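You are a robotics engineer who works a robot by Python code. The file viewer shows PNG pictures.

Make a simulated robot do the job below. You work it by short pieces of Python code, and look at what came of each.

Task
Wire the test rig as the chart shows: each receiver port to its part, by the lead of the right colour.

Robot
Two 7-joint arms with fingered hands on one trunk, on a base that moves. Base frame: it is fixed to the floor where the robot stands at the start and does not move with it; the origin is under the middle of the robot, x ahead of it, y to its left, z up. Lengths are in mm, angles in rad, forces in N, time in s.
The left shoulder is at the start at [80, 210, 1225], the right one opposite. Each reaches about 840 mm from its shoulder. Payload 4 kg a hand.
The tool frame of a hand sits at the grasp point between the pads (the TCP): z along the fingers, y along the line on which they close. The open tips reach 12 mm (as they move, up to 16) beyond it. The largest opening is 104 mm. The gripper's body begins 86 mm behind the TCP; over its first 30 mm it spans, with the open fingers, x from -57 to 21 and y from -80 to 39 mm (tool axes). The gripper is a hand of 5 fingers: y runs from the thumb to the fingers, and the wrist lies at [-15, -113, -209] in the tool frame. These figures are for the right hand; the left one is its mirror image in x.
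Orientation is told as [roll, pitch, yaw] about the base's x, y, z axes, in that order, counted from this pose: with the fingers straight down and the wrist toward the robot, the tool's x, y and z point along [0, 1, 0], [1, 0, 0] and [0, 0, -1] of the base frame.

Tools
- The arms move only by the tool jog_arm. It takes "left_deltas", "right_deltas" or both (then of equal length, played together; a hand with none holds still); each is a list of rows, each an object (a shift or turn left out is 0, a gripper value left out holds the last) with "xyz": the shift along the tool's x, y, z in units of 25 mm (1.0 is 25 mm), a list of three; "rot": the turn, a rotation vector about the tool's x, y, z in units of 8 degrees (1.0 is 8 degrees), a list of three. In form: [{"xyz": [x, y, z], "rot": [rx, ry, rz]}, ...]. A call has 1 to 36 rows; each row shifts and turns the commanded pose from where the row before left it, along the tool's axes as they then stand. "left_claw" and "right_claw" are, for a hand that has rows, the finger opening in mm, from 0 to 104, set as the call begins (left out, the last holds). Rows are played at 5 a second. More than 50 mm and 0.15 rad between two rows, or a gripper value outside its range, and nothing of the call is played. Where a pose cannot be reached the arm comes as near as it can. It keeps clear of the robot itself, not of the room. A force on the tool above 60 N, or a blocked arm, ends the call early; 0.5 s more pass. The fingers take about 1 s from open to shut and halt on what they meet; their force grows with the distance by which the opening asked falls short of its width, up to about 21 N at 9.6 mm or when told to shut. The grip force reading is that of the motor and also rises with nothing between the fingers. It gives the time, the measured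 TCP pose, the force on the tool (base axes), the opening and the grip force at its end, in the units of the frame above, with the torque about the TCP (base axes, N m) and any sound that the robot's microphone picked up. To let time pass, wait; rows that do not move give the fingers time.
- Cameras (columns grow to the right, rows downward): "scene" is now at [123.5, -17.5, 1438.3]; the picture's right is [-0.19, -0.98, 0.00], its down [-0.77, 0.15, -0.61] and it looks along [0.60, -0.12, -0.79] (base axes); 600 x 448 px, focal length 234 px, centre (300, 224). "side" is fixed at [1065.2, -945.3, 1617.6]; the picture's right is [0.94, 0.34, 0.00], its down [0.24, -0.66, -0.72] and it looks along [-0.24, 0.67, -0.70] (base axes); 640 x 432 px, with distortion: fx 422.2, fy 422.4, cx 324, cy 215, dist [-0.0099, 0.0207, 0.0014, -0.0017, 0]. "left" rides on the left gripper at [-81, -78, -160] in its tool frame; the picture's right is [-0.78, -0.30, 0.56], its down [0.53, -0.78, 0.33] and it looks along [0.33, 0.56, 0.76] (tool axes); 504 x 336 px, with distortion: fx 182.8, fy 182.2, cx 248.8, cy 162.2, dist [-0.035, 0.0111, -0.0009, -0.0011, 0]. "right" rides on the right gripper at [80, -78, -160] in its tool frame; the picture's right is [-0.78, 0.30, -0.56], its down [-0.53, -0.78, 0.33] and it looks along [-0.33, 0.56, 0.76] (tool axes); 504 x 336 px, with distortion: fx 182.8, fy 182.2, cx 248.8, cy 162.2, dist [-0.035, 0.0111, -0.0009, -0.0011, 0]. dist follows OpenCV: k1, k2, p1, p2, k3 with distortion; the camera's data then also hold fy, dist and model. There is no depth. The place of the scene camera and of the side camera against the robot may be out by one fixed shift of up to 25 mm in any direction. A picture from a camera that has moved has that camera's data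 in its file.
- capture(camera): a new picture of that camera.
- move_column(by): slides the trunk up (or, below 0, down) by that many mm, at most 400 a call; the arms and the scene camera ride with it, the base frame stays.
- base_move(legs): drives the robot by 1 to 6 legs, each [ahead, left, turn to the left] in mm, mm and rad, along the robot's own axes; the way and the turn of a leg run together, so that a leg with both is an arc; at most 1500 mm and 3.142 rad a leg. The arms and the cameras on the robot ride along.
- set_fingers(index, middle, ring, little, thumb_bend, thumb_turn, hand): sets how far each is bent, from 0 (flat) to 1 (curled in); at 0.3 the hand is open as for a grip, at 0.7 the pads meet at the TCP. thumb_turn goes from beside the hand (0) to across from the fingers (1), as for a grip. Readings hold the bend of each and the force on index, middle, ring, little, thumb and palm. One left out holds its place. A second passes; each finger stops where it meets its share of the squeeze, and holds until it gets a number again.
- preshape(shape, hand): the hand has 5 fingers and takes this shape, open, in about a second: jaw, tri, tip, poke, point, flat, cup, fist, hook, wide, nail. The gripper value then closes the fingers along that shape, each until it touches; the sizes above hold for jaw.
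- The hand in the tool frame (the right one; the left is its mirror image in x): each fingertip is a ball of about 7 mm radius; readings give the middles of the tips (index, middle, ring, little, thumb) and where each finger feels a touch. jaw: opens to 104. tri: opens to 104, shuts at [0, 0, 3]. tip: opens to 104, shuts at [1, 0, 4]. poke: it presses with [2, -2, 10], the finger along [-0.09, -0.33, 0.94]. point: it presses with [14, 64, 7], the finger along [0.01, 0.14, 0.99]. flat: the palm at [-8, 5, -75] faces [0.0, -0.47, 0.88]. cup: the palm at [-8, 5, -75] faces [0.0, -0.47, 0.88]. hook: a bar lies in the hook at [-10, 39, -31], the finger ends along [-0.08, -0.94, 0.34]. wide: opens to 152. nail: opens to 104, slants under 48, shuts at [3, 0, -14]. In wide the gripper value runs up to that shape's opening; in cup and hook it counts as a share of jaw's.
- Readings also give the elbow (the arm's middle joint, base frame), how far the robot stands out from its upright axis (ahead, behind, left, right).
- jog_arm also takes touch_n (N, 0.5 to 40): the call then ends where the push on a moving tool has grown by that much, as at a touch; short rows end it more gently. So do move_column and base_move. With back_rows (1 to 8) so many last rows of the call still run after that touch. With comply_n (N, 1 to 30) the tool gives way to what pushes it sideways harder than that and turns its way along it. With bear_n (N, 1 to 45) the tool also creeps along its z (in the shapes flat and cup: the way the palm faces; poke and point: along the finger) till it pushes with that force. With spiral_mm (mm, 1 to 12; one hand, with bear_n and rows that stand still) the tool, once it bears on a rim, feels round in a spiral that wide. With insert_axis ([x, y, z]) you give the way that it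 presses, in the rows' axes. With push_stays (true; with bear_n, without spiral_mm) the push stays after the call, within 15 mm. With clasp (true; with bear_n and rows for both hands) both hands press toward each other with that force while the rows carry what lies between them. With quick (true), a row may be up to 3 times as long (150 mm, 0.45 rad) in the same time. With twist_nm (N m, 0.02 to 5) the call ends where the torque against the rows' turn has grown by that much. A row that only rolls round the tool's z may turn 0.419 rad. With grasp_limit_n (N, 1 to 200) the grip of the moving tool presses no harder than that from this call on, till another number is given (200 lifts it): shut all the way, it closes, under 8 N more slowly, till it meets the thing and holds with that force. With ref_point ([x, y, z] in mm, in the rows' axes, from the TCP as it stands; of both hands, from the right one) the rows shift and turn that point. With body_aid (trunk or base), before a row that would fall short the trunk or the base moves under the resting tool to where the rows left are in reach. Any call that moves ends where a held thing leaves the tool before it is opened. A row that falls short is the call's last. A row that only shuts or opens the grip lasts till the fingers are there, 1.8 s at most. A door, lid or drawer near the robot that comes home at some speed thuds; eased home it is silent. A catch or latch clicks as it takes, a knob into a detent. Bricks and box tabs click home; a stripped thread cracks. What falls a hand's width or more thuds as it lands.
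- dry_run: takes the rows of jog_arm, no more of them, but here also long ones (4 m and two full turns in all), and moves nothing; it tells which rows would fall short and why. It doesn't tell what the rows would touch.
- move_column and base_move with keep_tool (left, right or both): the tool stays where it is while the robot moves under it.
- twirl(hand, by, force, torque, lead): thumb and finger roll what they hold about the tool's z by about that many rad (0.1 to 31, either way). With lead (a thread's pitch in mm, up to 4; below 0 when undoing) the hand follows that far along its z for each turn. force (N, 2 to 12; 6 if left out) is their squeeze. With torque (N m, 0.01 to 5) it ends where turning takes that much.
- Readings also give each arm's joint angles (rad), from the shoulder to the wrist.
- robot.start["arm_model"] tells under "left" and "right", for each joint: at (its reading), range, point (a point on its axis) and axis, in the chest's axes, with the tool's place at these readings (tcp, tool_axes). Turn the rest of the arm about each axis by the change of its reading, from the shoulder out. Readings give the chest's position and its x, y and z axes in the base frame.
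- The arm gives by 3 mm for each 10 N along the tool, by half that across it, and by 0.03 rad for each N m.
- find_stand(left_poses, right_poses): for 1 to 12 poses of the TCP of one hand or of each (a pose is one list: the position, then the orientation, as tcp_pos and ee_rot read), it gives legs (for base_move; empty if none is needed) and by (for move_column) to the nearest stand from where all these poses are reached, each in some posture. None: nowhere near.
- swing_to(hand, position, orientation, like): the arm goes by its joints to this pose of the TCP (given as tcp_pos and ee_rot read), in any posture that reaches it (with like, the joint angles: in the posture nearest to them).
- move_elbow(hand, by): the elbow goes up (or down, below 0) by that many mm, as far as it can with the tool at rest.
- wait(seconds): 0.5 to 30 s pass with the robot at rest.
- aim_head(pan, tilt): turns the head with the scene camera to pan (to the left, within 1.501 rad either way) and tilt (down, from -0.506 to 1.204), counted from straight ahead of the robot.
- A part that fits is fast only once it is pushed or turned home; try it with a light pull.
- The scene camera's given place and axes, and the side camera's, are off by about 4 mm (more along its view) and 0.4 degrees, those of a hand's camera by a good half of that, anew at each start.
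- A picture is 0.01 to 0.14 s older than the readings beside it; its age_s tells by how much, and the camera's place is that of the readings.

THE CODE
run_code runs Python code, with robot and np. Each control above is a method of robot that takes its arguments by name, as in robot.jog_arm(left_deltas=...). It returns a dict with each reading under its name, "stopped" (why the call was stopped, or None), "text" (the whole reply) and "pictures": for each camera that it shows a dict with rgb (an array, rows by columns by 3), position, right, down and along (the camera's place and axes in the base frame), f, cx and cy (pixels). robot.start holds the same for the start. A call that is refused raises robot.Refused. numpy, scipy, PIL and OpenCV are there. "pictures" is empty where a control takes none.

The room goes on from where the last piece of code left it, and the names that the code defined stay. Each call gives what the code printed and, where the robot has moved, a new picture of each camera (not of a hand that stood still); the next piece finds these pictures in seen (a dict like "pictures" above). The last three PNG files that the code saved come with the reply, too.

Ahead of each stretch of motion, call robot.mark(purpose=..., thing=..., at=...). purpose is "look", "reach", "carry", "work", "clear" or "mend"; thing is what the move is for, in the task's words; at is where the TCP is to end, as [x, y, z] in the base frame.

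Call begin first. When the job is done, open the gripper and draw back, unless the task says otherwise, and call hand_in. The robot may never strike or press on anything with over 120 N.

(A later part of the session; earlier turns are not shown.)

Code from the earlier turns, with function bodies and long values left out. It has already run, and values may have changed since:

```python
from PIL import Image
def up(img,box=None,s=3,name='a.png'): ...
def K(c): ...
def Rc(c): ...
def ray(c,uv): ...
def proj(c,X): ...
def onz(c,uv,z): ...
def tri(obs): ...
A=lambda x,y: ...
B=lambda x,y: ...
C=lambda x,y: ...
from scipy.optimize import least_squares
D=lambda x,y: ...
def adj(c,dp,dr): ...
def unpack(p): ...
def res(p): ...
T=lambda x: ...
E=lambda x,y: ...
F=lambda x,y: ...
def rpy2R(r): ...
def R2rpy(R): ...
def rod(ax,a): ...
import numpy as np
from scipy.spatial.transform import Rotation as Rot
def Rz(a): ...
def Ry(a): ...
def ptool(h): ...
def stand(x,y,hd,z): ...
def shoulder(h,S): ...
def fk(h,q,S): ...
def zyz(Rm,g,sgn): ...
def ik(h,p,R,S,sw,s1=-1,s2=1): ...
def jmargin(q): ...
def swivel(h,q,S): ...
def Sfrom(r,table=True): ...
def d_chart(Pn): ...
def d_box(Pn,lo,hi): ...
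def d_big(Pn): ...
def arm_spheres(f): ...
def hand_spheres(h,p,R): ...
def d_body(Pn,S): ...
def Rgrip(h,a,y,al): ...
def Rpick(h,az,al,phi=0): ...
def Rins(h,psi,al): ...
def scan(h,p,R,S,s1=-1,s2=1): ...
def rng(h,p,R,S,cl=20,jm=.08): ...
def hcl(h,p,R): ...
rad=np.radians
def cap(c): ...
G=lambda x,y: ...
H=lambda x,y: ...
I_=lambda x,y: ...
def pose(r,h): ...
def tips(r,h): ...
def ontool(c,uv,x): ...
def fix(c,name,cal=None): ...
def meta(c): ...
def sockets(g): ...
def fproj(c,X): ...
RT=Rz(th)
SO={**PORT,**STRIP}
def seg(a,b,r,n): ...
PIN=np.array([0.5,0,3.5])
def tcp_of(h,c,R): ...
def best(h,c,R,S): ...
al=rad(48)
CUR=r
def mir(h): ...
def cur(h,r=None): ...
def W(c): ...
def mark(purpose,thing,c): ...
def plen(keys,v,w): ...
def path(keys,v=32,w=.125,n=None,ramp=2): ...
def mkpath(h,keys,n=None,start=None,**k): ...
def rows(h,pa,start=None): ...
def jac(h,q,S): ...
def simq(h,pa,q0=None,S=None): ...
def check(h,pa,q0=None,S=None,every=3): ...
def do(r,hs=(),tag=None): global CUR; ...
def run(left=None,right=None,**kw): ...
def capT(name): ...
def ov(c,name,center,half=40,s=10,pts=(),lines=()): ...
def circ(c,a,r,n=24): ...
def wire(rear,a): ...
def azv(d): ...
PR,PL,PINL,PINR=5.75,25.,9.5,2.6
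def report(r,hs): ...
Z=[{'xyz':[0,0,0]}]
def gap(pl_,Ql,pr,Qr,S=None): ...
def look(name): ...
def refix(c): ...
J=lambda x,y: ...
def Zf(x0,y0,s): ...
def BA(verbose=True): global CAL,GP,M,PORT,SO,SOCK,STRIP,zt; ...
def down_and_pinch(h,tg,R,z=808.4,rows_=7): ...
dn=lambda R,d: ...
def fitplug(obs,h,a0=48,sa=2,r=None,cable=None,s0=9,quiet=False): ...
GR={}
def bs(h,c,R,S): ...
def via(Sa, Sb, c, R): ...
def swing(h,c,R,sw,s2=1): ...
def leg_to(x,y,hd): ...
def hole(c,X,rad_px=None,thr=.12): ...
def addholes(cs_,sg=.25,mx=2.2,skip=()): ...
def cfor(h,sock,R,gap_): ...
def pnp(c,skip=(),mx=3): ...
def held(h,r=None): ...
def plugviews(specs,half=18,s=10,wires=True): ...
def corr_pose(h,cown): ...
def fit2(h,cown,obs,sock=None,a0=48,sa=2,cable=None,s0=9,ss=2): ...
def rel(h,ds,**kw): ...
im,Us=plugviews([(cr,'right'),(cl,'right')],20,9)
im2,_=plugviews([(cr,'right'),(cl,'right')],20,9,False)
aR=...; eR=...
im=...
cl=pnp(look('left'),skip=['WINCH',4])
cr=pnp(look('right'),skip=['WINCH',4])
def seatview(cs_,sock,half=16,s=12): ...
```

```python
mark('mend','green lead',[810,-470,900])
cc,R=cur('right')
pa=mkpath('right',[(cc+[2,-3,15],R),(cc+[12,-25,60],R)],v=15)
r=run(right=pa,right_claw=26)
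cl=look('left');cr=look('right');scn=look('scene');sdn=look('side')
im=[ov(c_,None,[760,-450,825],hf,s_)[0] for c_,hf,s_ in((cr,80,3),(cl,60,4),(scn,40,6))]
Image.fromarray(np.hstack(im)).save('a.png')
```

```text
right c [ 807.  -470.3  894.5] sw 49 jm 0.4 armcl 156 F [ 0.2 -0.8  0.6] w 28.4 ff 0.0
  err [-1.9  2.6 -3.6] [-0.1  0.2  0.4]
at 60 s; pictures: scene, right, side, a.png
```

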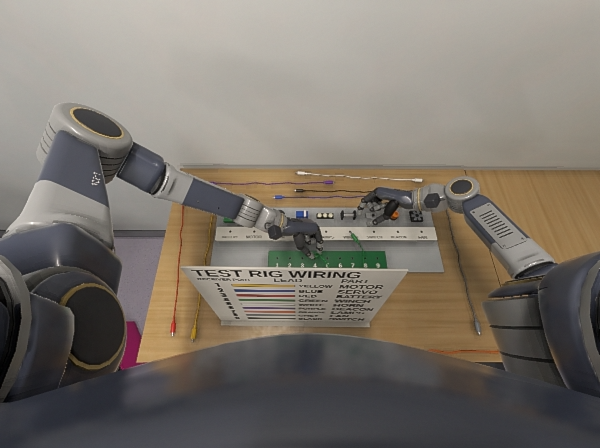

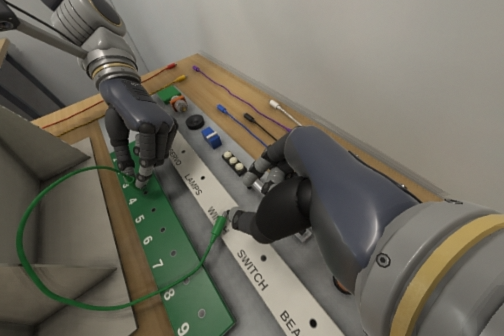

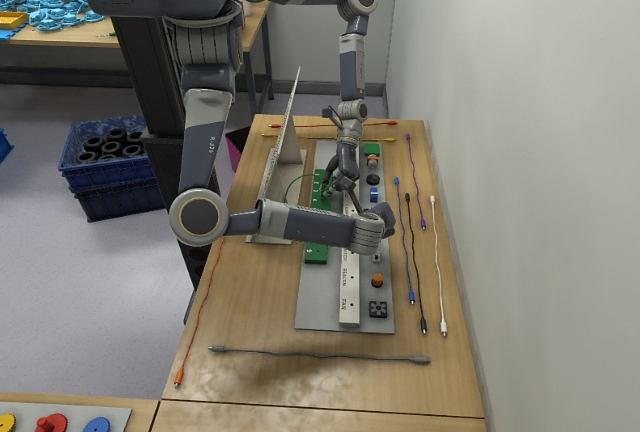

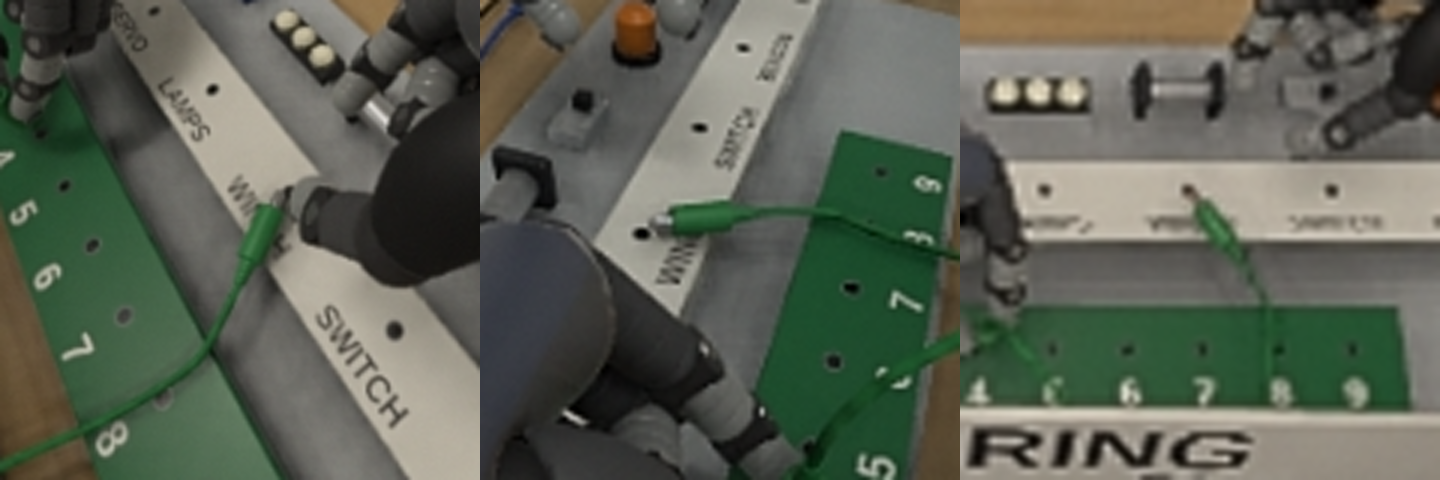

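```python
cl=pnp(cl,skip=['WINCH',4,8]);cr=pnp(cr,skip=['WINCH',4,8])
im,Us=plugviews([(cl,'left'),(cr,'left')],16,11);im2,_=plugviews([(cl,'left'),(cr,'left')],16,11,False)
Image.fromarray(np.hstack([im,im2])).save('a.png')
h='left';print(CUR[h+'_finger forces'],np.array(CUR[h+'_fingertips'])[[0,4]].tolist(),CUR[h+'_touch'][::4],CUR[h+'_bend'],cur('left')[0])
```

```text
left holes 7 shift [ 0.4  0.  -2. ] [-1.  -0.4 -1.8] rms 0.09
right holes 7 shift [1.2 2.  2.2] [ 7.4 -4.8  5. ] rms 0.33
[8.0, 0.0, 0.1, 0.0, 8.4, 0.1] [[-0.9, 9.4, 4.1], [-0.4, -12.5, 3.1]] [[-2.3, 5.3, 4.6], [-1.2, -5.8, 3.4]] [0.67, 1.0, 1.0, 1.0, 0.67, 1.0] [ 708.83 -329.49  857.44]
at 60 s; pictures: a.png
```

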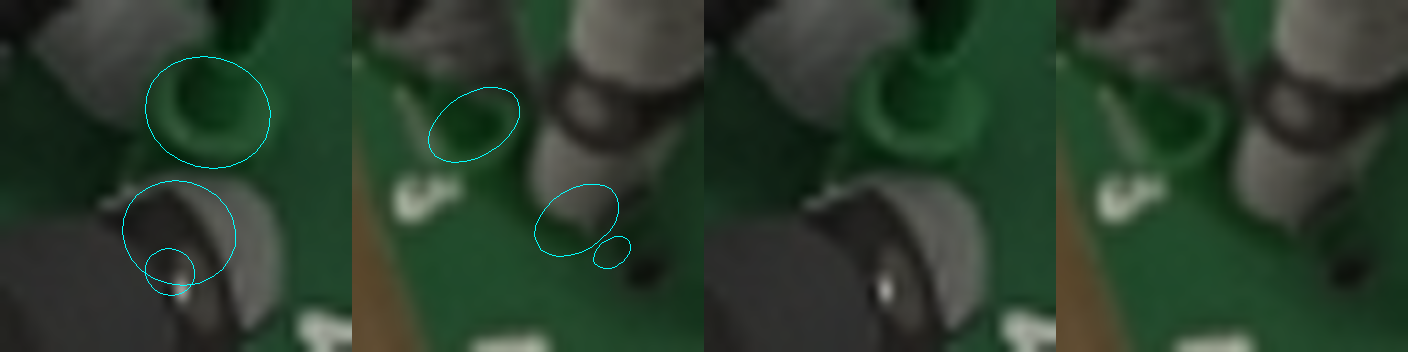

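```python
cr=refix(cr)
eL,aL=fit2('left',cl,[(cl,Us[0](216,106),0,.25),(cr,Us[1](116,128),0,1.)],4,cable=Us[0](237,30),a0=45,sa=3,s0=7.5,ss=1)
print(cur('left')[1]@np.array([-.743,0,.669]))
```

```text
left alpha 47.7 ay -1.1 s 8.4 rear(tool) [-9.2 -1.1 -0. ] a [-0.01  0.02 -1.  ] tip-hole [-0.6 -1.4  6. ] res [-0.1  0.1  1.4  0.4 -0.3 -0.   0.9  0.9 -0.4]
[-0.85 -0.53  0.  ]
at 60 s; pictures: none, as the robot has not moved
```

```python
mark('work','green lead into port 4',SO[4]+[0,0,17])
r=rel('left',[[.1,.5,-.6]]*2+[[0,0,-.8]]*18,touch_n=3,grasp_limit_n=9)
cl=pnp(look('left'),skip=['WINCH',4,8]);cr=look('right')
im,Us=plugviews([(cl,'left'),(cr,'left')],16,11)
Image.fromarray(np.hstack([im,seatview([cl,cr],4,16,11)])).save('a.png')
```

```text
left c [ 708.  -328.3  844.1] sw 133 jm 0.06 armcl 84 F [-0.2  0.7  0. ] w 6.3 ff 7.9
NOTE stopped in row 19 (left hand): the force on the tool changed by as much as was asked; the commanded pose now lies on the row's line, as far along as the tool got ["stopped in row 19 (left hand): the force on the tool changed by as much as was asked; the commanded pose now lies on the row's line, as far along as the tool got"]
  moved [ -0.8   1.2 -13.3] ff [7.1, 7.9] tips [[-0.9, 9.4, 4.1], [-0.4, -12.5, 3.1]] touch [[-1.2, 4.7, 4.9], [-0.6, -6.5, 4.0]]
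left holes 6 shift [ 0.3 -0.7 -0.8] [-0.4 -0.2 -0.2] rms 0.08
at 64 s; pictures: scene, left, side, a.png
```

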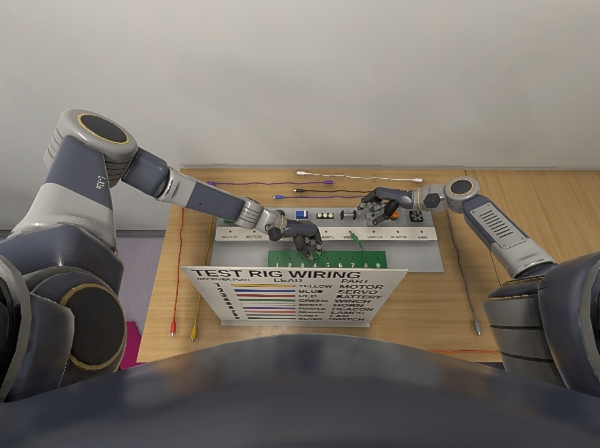

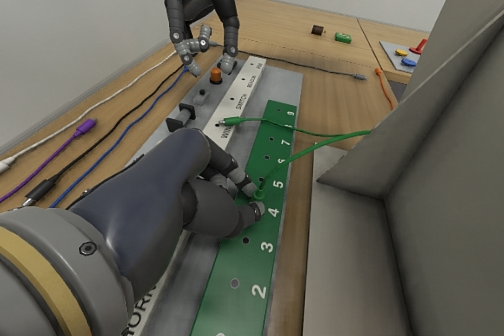

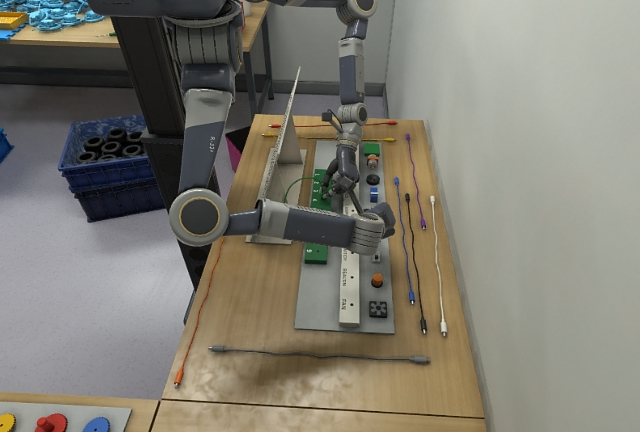

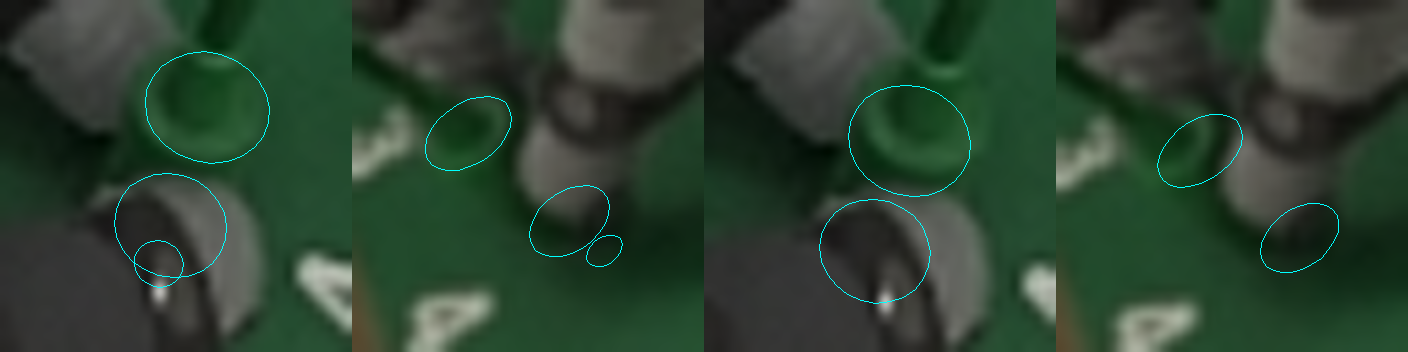

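```python
r=rel('left',[[-.1,-.06,-.6]]*4+[[0,0,0]]*3,touch_n=14)
cl=pnp(look('left'),skip=['WINCH',4,8]);cr=look('right')
im,Us=plugviews([(cl,'left'),(cr,'left')],16,11)
Image.fromarray(np.hstack([im,seatview([cl,cr],4,16,11)])).save('a.png')
```

```text
left c [ 708.6 -329.   845.2] sw 133 jm 0.06 armcl 84 F [-0.2  1.2  2.6] w 6.9 ff 8.9
  moved [ 0.5 -0.7  1.1] ff [8.3, 8.9] tips [[-0.9, 9.4, 4.1], [-1.1, -10.6, 2.9]] touch [[-1.7, 5.1, 5.7], [-2.8, -5.9, 3.8]]
left holes 7 shift [ 0.4 -0.3 -1.4] [-0.3 -0.5 -0.5] rms 0.07
at 66 s; pictures: scene, side, a.png
```

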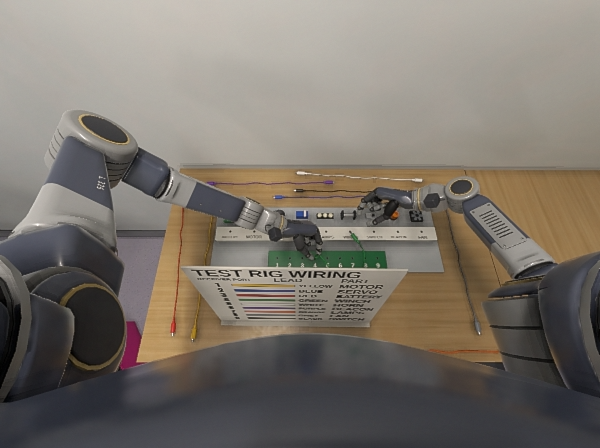

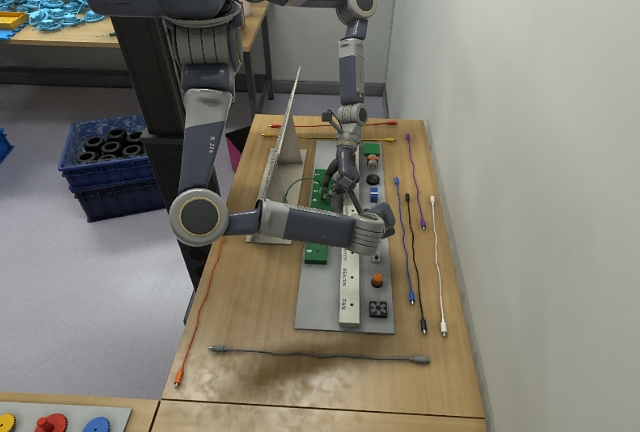

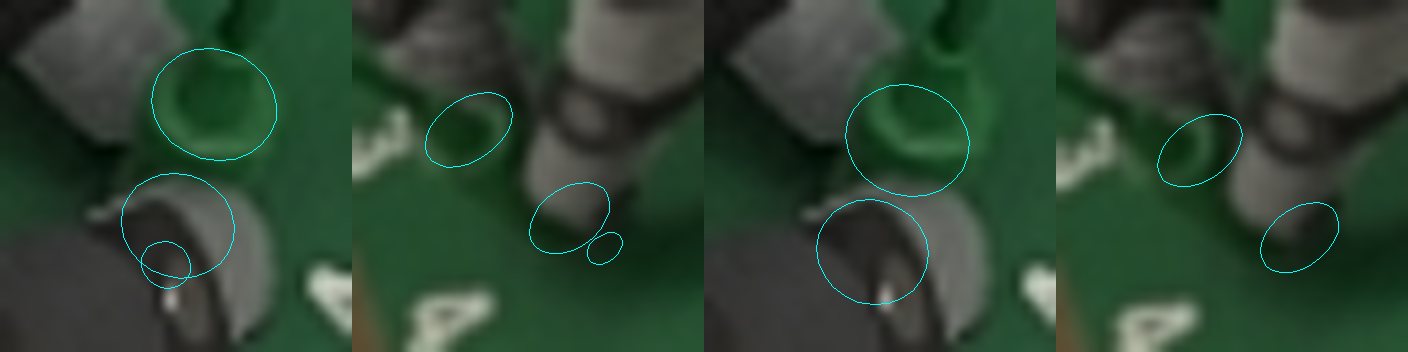

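```python
def U_seat(c_,sock,half,s): return ov(c_,None,SO[sock]+[0,0,14],half,s)[1]
cr2=pnp(cr,skip=['WINCH',4,8,5,6,7])
X,e_=tri([(cl,U_seat(cl,4,16,11)(221,105)),(cr2,U_seat(cr2,4,16,11)(116,143))]);print(T(X)-SO[4],e_)
X,e_=tri([(cl,U_seat(cl,4,16,11)(221,105)),(cr,U_seat(cr,4,16,11)(116,143))]);print(T(X)-SO[4],e_)
for z in(25,27,29,31,33): print(z,T(onz(cl,U_seat(cl,4,16,11)(221,105),SO[4][2]+z))-SO[4])
sdn=look('side')
Image.fromarray(np.hstack([ov(cr2,None,SO[4]+[0,0,14],24,12,pts=[SO[4],SO[5],SO[3]])[0],ov(sdn,None,SO[4]+[0,0,14],16,18,pts=[SO[4],SO[5]])[0]])).save('a.png')
```

```text
right holes 3 shift [ 1.2 -0.   0.1] [-0.5  0.6  2.5] rms 0.02
[-0.96 -1.99 28.62] [0.2, 0.2]
[-0.98 -1.31 29.86] [0.3, 0.3]
25 [-0.84 -3.98 25.  ]
27 [-0.77 -2.85 27.  ]
29 [-0.71 -1.72 29.  ]
31 [-0.65 -0.59 31.  ]
33 [-0.58  0.53 33.  ]
at 66 s; pictures: a.png
```

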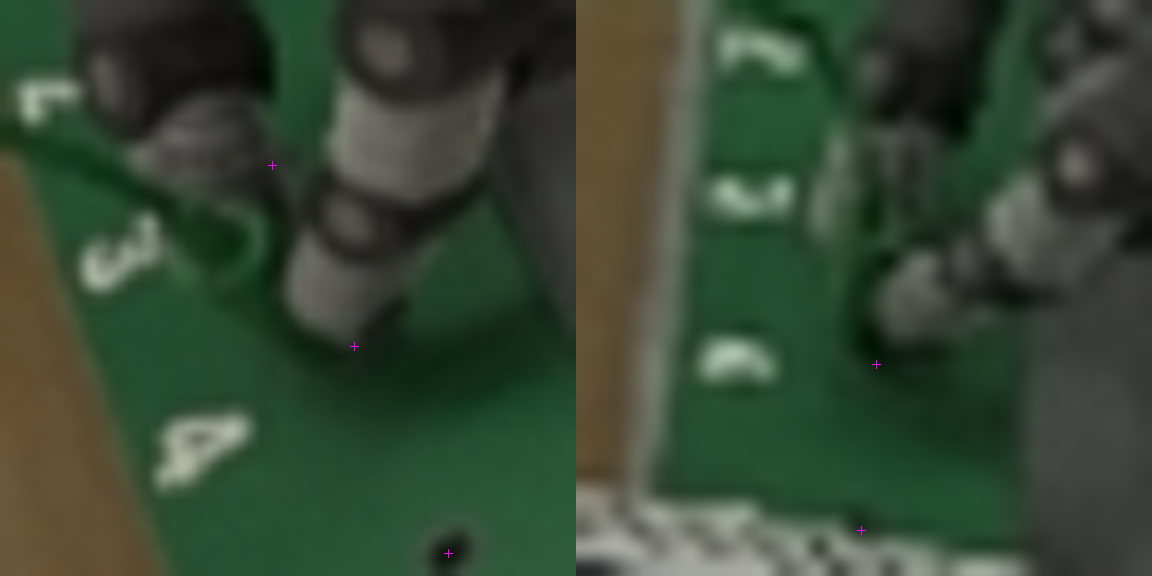

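```python
def rearfit(h,sock,skip=()):
    c_=pnp(look(h),skip=list(skip)+[sock]);return c_
r=rel('left',[[0,.1,-.6]]*5+[[0,0,0]]*3,touch_n=14)
cl=pnp(look('left'),skip=['WINCH',4,8]);cr=look('right')
im,Us=plugviews([(cl,'left'),(cr,'left')],16,11)
Image.fromarray(np.hstack([im,seatview([cl,cr],4,16,11)])).save('a.png')
```

```text
left c [ 708.8 -328.3  842.4] sw 133 jm 0.06 armcl 84 F [0.1 1.1 6.5] w 6.7 ff 8.8
  moved [ 0.2  0.7 -2.8] ff [8.7, 9.8] tips [[-0.9, 9.4, 4.1], [-1.1, -10.6, 2.9]] touch [[-2.5, 4.8, 4.7], [-1.6, -5.9, 3.5]]
left holes 6 shift [-0.   0.1 -1.2] [-0.2 -0.1 -1.2] rms 0.05
at 67 s; pictures: scene, side, a.png
```

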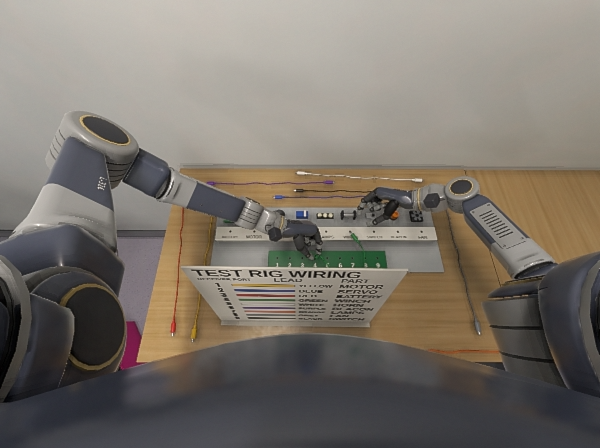

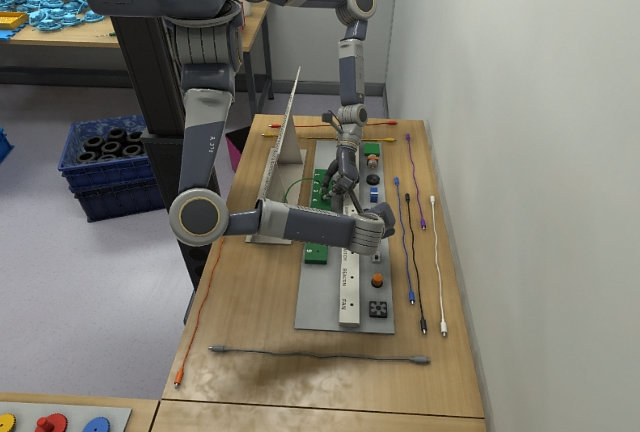

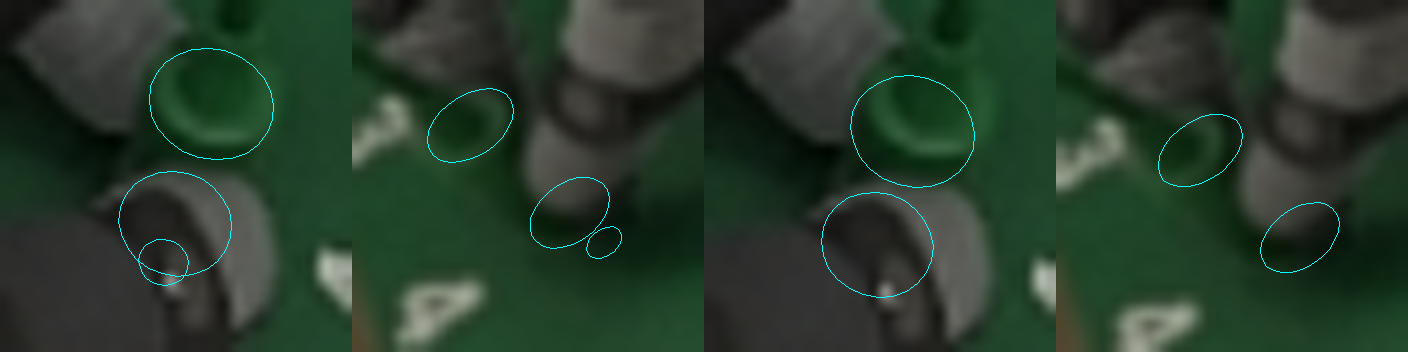

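```python
r=rel('left',[[0,.1,-.6]]*5+[[0,0,0]]*3,touch_n=14)
cl=pnp(look('left'),skip=['WINCH',4,8]);cr=look('right')
im,Us=plugviews([(cl,'left'),(cr,'left')],16,11)
Image.fromarray(np.hstack([im,seatview([cl,cr],4,16,11)])).save('a.png')
```

```text
left c [ 709.4 -328.4  839.7] sw 133 jm 0.06 armcl 85 F [1.2 0.7 8.4] w 6.2 ff 8.8
  moved [ 0.6 -0.1 -2.7] ff [8.5, 9.6] tips [[-0.9, 9.4, 4.1], [-0.7, -11.9, 3.2]] touch [[-2.6, 4.9, 5.7], [-2.5, -5.7, 4.0]]
left holes 6 shift [ 0.3 -1.1 -1. ] [-1.1 -1.  -1.1] rms 0.05
at 69 s; pictures: scene, side, a.png
```

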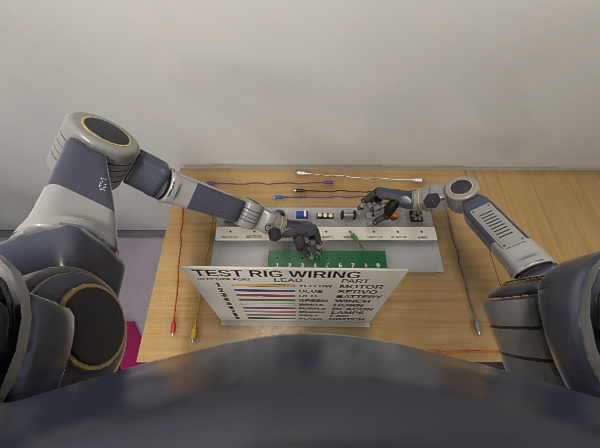

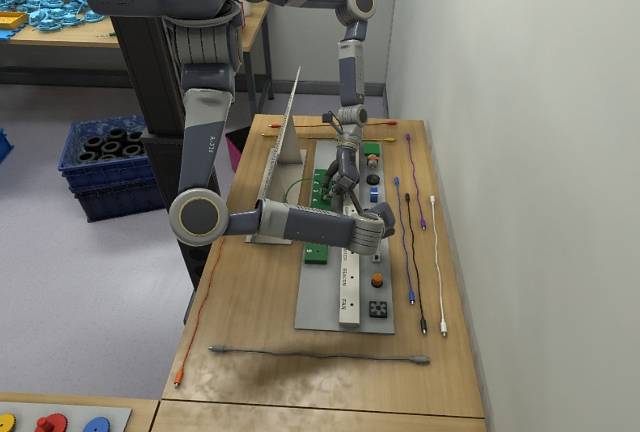

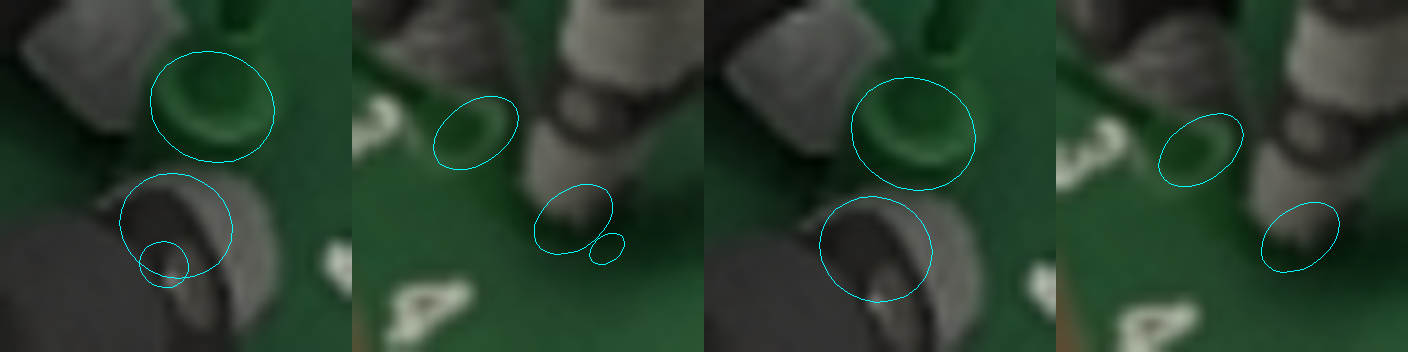

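```python
r=rel('left',[[-.1,.1,-.6]]*5+[[0,0,0]]*3,touch_n=8,grasp_limit_n=11)
cl=pnp(look('left'),skip=['WINCH',4,8]);cr=look('right')
im,Us=plugviews([(cl,'left'),(cr,'left')],16,11)
Image.fromarray(np.hstack([im,seatview([cl,cr],4,16,11)])).save('a.png')
```

```text
left c [ 707.9 -329.5  836.9] sw 133 jm 0.05 armcl 84 F [0.7 1.8 6.9] w 7.6 ff 11.4
NOTE None ['heard: snap']
  moved [-1.5 -1.1 -2.8] ff [9.8, 12.2] tips [[-0.9, 9.4, 4.1], [-0.2, -11.6, 1.9]] touch [[-2.3, 5.1, 3.5], [-2.2, -5.5, 4.3]]
left holes 7 shift [ 0.9  0.1 -0.1] [-0.4 -0.2 -0.7] rms 0.1
at 71 s; pictures: scene, left, side, a.png
```

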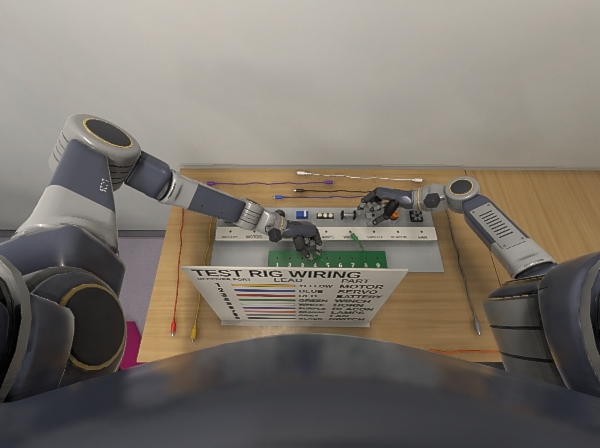

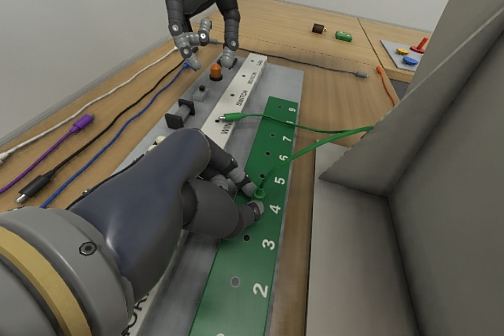

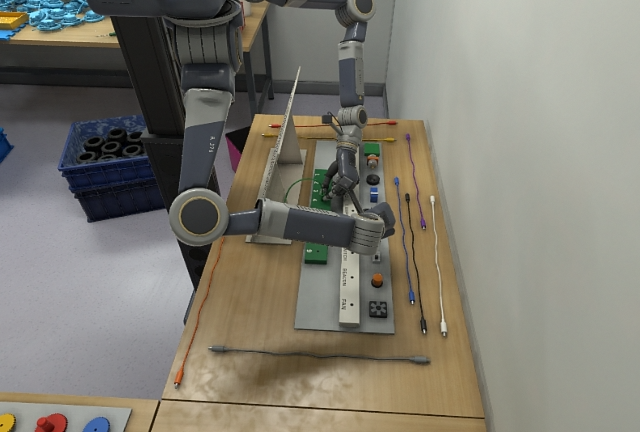

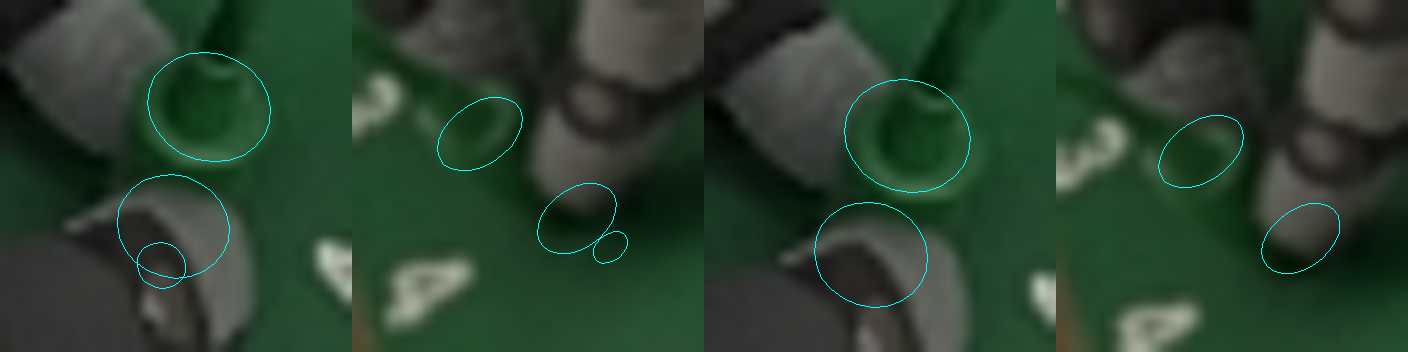

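```python
DONE={4:'green'}
def release(h,up_=45,back=22,claw=24):
    cc,R=cur(h);b=R@(np.array([.743,0,.669])*mir(h));b[2]=0;b/=np.linalg.norm(b)
    tg=cc-b*back+[0,0,up_];mark('clear','lead',tg)
    pa=[(cc,R)]*2+mkpath(h,[(cc-b*12+[0,0,6],R),(tg,R)],v=16)
    return run(**{h:pa,h+'_claw':claw})
r=release('left')
cl=pnp(look('left'),skip=['WINCH',4,8]);cr=pnp(look('right'),skip=['WINCH',4,8]);scn=look('scene')
ctr=np.array([770,-458,829.2]);w0=wire(ctr-azv(35)*12.5,azv(35))
o=[ov(c_,None,ctr,hf,s_,lines=w0) for c_,hf,s_ in((cr,24,8),(cl,24,8),(scn,12,16))];Us=[x[1] for x in o]
Image.fromarray(np.hstack([x[0] for x in o]+[seatview([cr],4,16,12)])).save('a.png')
```

```text
left c [ 725.7 -316.4  878.2] sw 134 jm 0.05 armcl 104 F [0.5 0.7 0.4] w 25.1 ff 0.1
  err [-0.9  1.6 -3.7] [ 0.2 -0.1  0.2]
left holes 9 shift [-0.1  0.1  0.7] [ 1.3 -0.8 -0.9] rms 0.07
right holes 9 shift [ 1.7 -0.4  0. ] [-0.5  2.9  2.6] rms 0.76
at 75 s; pictures: scene, left, side, a.png
```

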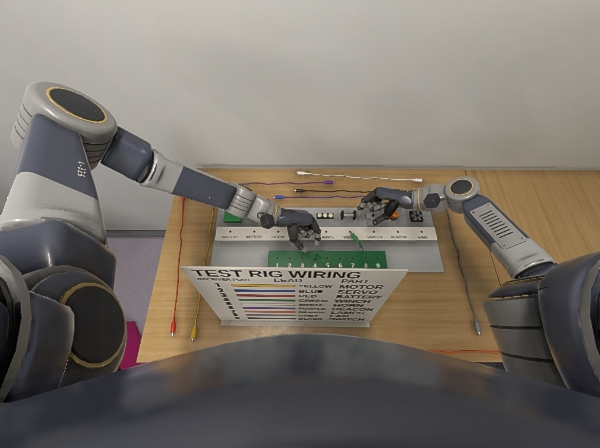

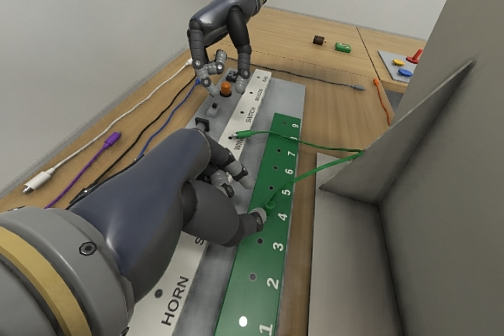

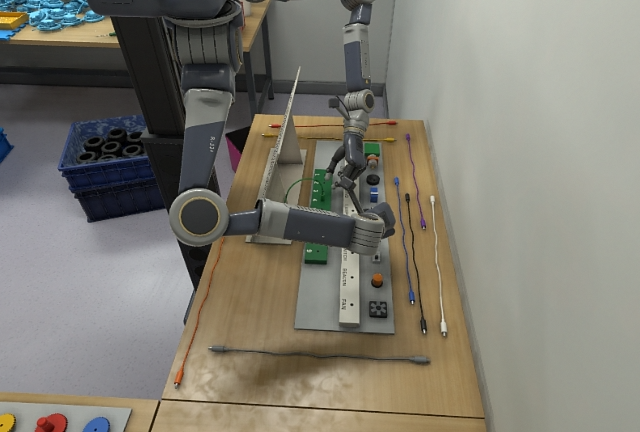

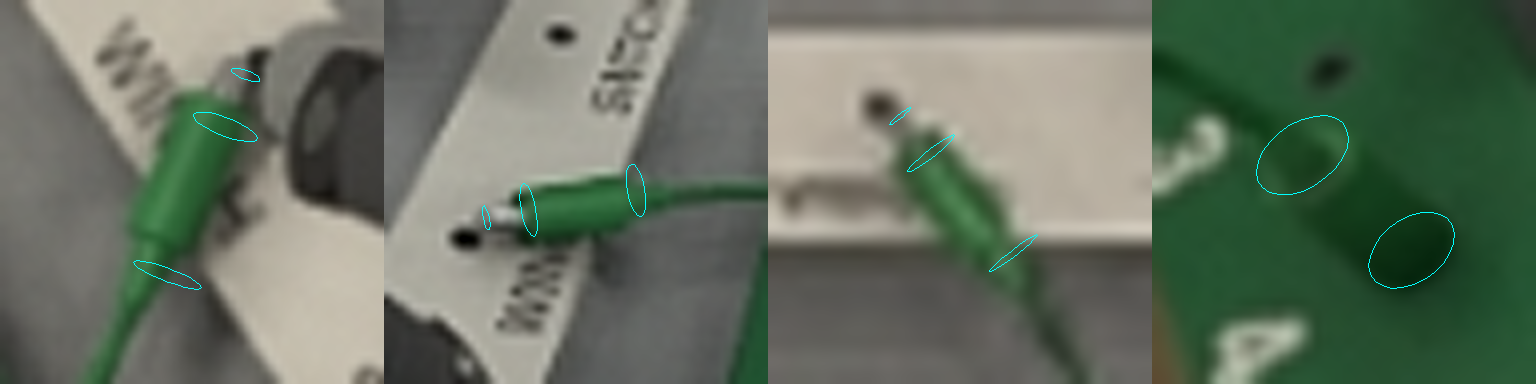

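```python
def lying(obs,z=None):
    """obs: (cam, uv rear, uv front); returns rear, azimuth (deg), with body length known"""
    def res(x):
        e=np.array([x[0],x[1],x[3]]);a=np.array([np.cos(x[2]),np.sin(x[2]),0]);o=[]
        for c,u0,u1 in obs:
            if u0 is not None: o+=list((fproj(c,RT@e)-u0)/.4)
            if u1 is not None: o+=list((fproj(c,RT@(e+a*PL))-u1)/.4)
        return np.array(o+[(x[3]-z)/.5])
    c,u0,u1=obs[0];a,b=T(onz(c,u0,z)),T(onz(c,u1,z))
    s=least_squares(res,[a[0],a[1],np.arctan2(*(b-a)[1::-1]),z]);x=s.x
    print('rear',x[[0,1,3]].round(1),'az %.1f'%np.degrees(x[2]),'res',s.fun.round(1));return x[[0,1,3]],np.degrees(x[2])
e,az=lying([(cr,Us[0](160,243),Us[0](208,103)),(cl,Us[1](238,195),Us[1](138,218)),(scn,Us[2](224,243),Us[2](147,145))],829.2)
print(T(onz(cr,Us[0](205,270),823.6)),T(onz(scn,Us[2](100,243),823.6)),T(onz(scn,Us[2](100,30),823.6)))
tg=e+azv(az)*9;Rr=Rpick('right',rad(az),al)
for d_ in(0,6,12): print(hcl('right',tcp_of('right',tg+[0,0,3],Rpick('right',rad(az+d_),al)),Rpick('right',rad(az+d_),al)))
print(best('right',tg,Rr,Sfrom(CUR)))
cc,R=cur('right')
pa=mkpath('right',[(tg+[12,-8,55],Rr),(tg+[0,0,22],Rr)]);Q=check('right',pa)
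print(gap([cur('left')],[np.array(CUR['left_joint angles'])],pa,Q))
```

```text
rear [ 761.2 -461.3  830. ] az 38.1 res [ 0.3  1.5  1.1 -0.7  1.   0.6 -1.   1.1  0.2  0.2 -1.4  0.5  1.5]
[ 764.77 -466.43  823.6 ] [ 763.48 -438.35  823.6 ] [ 808.2  -441.75  823.6 ]
51.130523289390226
54.44437448497782
57.32198011368884
-[45..80 c123]
right n 29 armcl 117 handcl 51 jm -0.0 err 0.0 sw [48, 45, 42, 39, 37, 36, 35, 35, 34, 32] qend [ 1.87  0.68 -2.11  1.52  1.71 -1.2  -2.86]
91
at 75 s; pictures: none, as the robot has not moved
```

```python
S=Sfrom(CUR)
for sw in(40,55,70,85):
    print(sw,ik('right',tcp_of('right',tg,Rr),Rr,S,np.array([rad(sw)]))[0],ik('right',tcp_of('right',tg,Rr),Rr,S,np.array([rad(sw)]),-1,-1)[0])
for sw in(60,75):
    q=ik('right',tcp_of('right',cc,R),R,S,np.array([rad(sw)]))[0];print(fk('right',q,S)['el'][2]-fk('right',CUR['right_joint angles'],S)['el'][2]);check('right',pa,q)
```

```text
40 [ 1.78  0.73 -2.16  1.44  1.82 -1.1  -2.94] [ 1.78  0.73 -2.16  1.44 -1.32  1.1   0.2 ]
55 [ 1.63  0.87 -2.25  1.44  2.06 -0.94 -3.01] [ 1.63  0.87 -2.25  1.44 -1.08  0.94  0.13]
70 [ 1.49  0.99 -2.36  1.44  2.35 -0.8   3.14] [ 1.49  0.99 -2.36  1.44 -0.8   0.8  -0.01]
85 [ 1.34  1.11 -2.49  1.44  2.69 -0.7   2.93] [ 1.34  1.11 -2.49  1.44 -0.45  0.7  -0.21]
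26.22293512552187
right n 29 armcl 121 handcl 51 jm 0.05 err 0.0 sw [58, 54, 50, 46, 44, 42, 41, 40, 40, 38] qend [ 1.82  0.74 -2.14  1.52  1.78 -1.13 -2.87]
67.26596082266929
right n 29 armcl 125 handcl 51 jm 0.1 err 0.0 sw [73, 67, 62, 57, 54, 52, 50, 49, 48, 46] qend [ 1.74  0.82 -2.19  1.52  1.9  -1.04 -2.9 ]
at 75 s; pictures: none, as the robot has not moved
```

```python
mark('mend','green lead',tg)
r=run(right=pa)
print(r['right_joint angles'])
cl=pnp(look('left'),skip=['WINCH',4,8]);cr=pnp(look('right'),skip=['WINCH',4,8]);scn=look('scene')
w0=wire(e,azv(az))
o=[ov(c_,None,tg,hf,s_,lines=w0,pts=T(tips(CUR,'right'))[[0,4]]) for c_,hf,s_ in((cr,32,7),(cl,32,7))];Us=[x[1] for x in o]
Image.fromarray(np.hstack([x[0] for x in o])).save('a.png')
```

```text
right c [ 768.  -454.7  853.2] sw 40 jm 0.06 armcl 121 F [0.  0.1 0.5] w 28.4 ff 0.1
  err [-0.3  1.1  1.2] [-0.1  0.1  0. ]
[1.808, 0.766, -2.159, 1.534, 1.81, -1.103, -2.873]
left holes 5 shift [-0.2  0.3  0.8] [ 0.5 -0.5 -0.4] rms 0.04
right holes 5 shift [-0.   1.  -1.1] [-2.5 -3.1 -1.7] rms 0.58
at 81 s; pictures: scene, right, side, a.png
```

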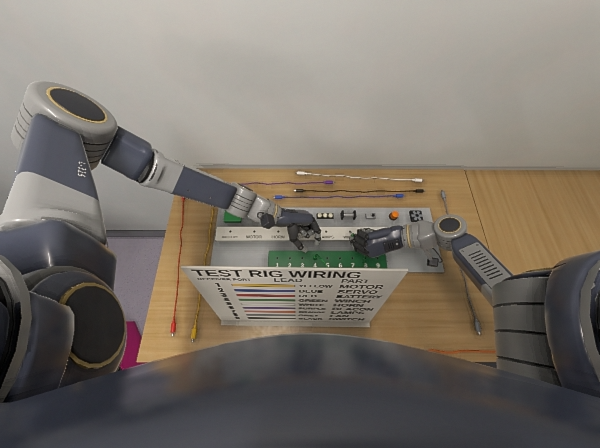

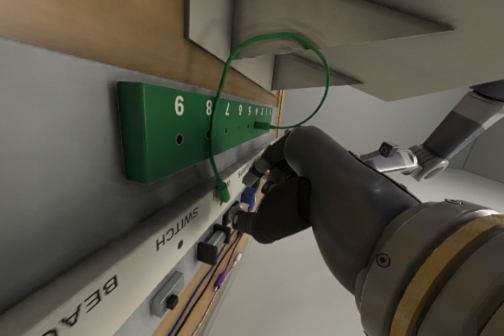

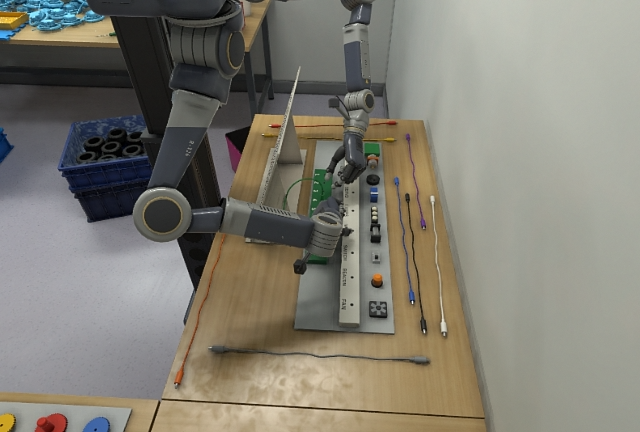

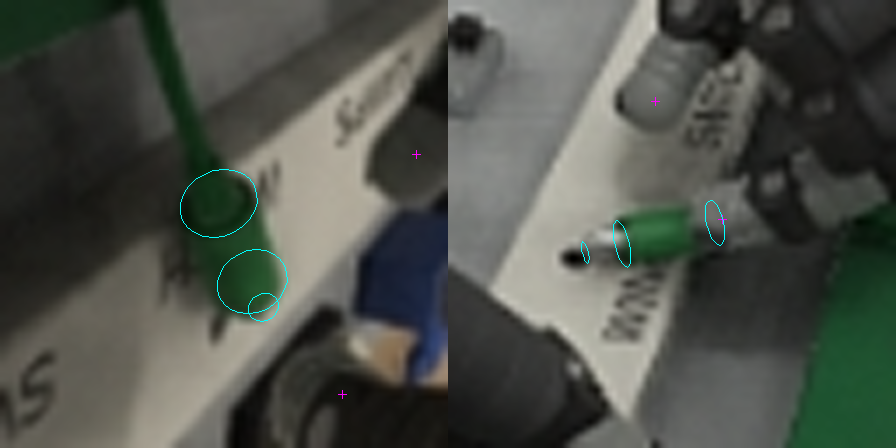

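```python
def pick(h,tg,R,zs,lim=9,press=.8):
    tg=np.array([tg[0],tg[1],zs+8.])
    pa=mkpath(h,[(tg+[0,0,3.5],R)],v=5.5,ramp=1)+[(tg+[0,0,z],R) for z in np.arange(2.6,-6,-.8)]
    r=robot.jog_arm(**{h+'_deltas':rows(h,pa)},touch_n=2.5);do(r)
    cc,R=cur(h);print('touch',r['stopped'] is not None,'dz',(cc[2]-zs).round(1),'dxy',(cc-tg)[:2].round(1),r[h+'_finger forces'])
    r=do(robot.jog_arm(**{h+'_deltas':[dn(R,press/2)]*2+Z*4,h+'_claw':0},grasp_limit_n=lim),[h])
    print(r[h+'_finger forces'][::4],np.array(r[h+'_fingertips'])[[0,4]].tolist(),r[h+'_touch'][::4],'tip z',T(tips(r,h))[[0,4],2]-zs)
    return r
r=pick('right',tg,Rr,823.6)
cl=look('left');cr=look('right')
o=[ov(c_,None,tg,hf,s_,lines=w0) for c_,hf,s_ in((cr,18,10),(cl,18,10))]
Image.fromarray(np.hstack([x[0] for x in o])).save('a.png')
```

```text
NOTE stopped in row 13 (right hand): the force on the tool changed by as much as was asked; the commanded pose now lies on the row's line, as far along as the tool got ["stopped in row 13 (right hand): the force on the tool changed by as much as was asked; the commanded pose now lies on the row's line, as far along as the tool got"]
touch True dz 7.8 dxy [ 1.6 -1.4] [0.0, 0.0, 0.1, 0.1, 2.1, 0.1]
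right c [ 766.8 -456.4  830.3] sw 38 jm 0.07 armcl 120 F [-2.   1.   3.2] w 5.6 ff 9.3
[11.7, 8.9] [[1.5, 11.3, 4.4], [-0.9, -10.8, 3.5]] [[1.4, 8.7, 6.9], [-1.8, -6.5, 4.1]] tip z [5.36 7.7 ]
at 86 s; pictures: scene, right, side, a.png
```

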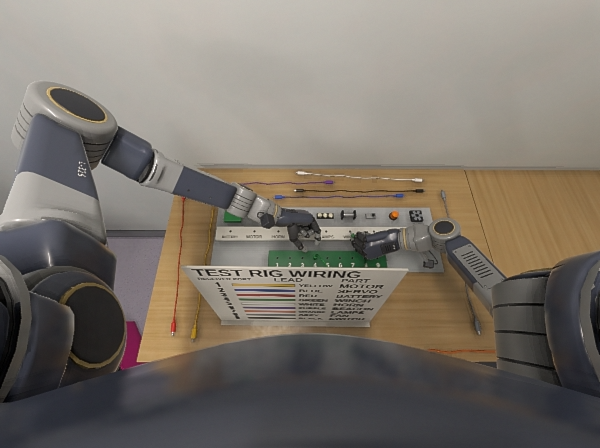

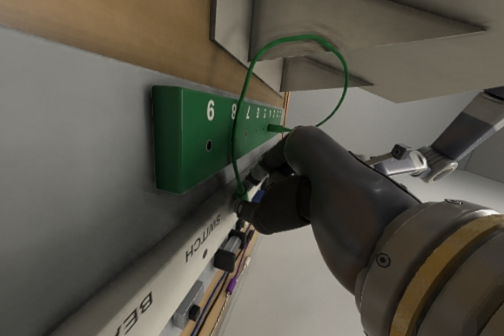

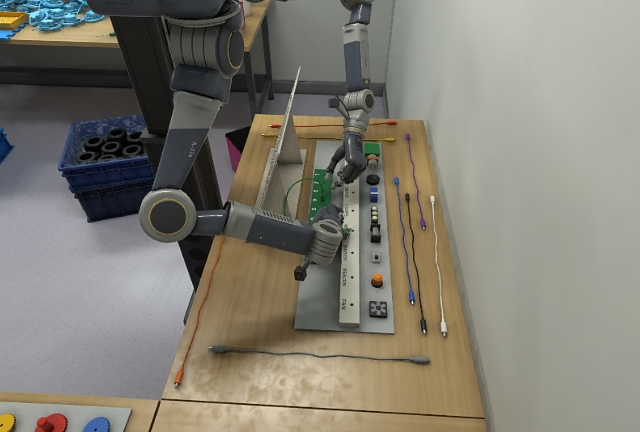

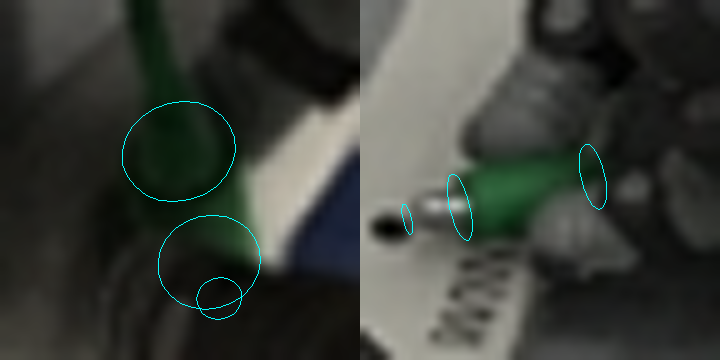

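```python
GRN={'right':(np.array([7.9,-1.5,-0.6])-PIN,np.array([-np.cos(al),0,np.sin(al)]))}
GRN['left']=(GRN['right'][0]*mir('left'),GRN['right'][1]*mir('left'))
GR['right']=GRN['right']
cc,R=cur('right');RR=Rins('right',rad(35),al);cR=cfor('right','WINCH',RR,7)
Rm=R@Rot.from_rotvec(Rot.from_matrix(R.T@RR).as_rotvec()*.85).as_matrix()
pa=mkpath('right',[(cc+[1,0,18],R),(cR+[0,0,20],Rm),(cR,RR)]);Q=check('right',pa)
mark('carry','green lead',cR)
r=run(right=pa)
SKIP=lambda *a:list(DONE)+list(a)
def hover_views(h,sock,skip=(),half=16,s=11,others=None):
    global cown,coth,Us
    o='left' if h=='right' else 'right'
    cown=pnp(look(h),skip=SKIP(sock,*skip));coth=pnp(look(others or o),skip=SKIP(sock,*skip))
    cc,R=corr_pose(h,cown);e,a=GR[h];e,a=cc+R@e,R@a;ims=[];Us=[]
    for c_,sh in((cown,4),(coth,18)):
        im,U=ov(c_,None,e+a*sh,half,s,lines=wire(e,a)+[circ(SO[sock],[0,0,1],3)]);ims+=[im,ov(c_,None,e+a*sh,half,s)[0]];Us.append(U)
    Image.fromarray(np.hstack([ims[1],ims[3],ims[0],ims[2]])).save('a.png')
    print(CUR[h+'_finger forces'][::4],np.array(CUR[h+'_fingertips'])[[0,4]].tolist(),'pred tip-hole',(e+a*(PL+PINL)-SO[sock]).round(1))
hover_views('right','WINCH',[8])
```

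```text
right n 24 armcl 122 handcl 50 jm 0.08 err 0.0 sw [40, 41, 43, 46, 50, 54, 57, 58] qend [ 1.4   0.87 -2.04  1.34  2.03 -0.87 -0.76]
right c [ 796.6 -444.7  857.2] sw 64 jm 0.47 armcl 141 F [-0.3 -1.3  0. ] w 5.9 ff 4.1
  err [ 2.2 -0.3  0.1] [ 0.  -0.5 -0.2]
right holes 6 shift [ 2.9 -0.2 -0.2] [ 0.9 -0.1  0.5] rms 0.06
left holes 7 shift [-0.1 -0.   0.9] [ 1.7 -0.8 -1.1] rms 0.05
[4.6, 4.6] [[1.0, 10.0, 3.7], [-1.7, -11.9, 2.7]] pred tip-hole [ 5.3 -0.7  6.8]
at 92 s; pictures: scene, right, side, a.png
```

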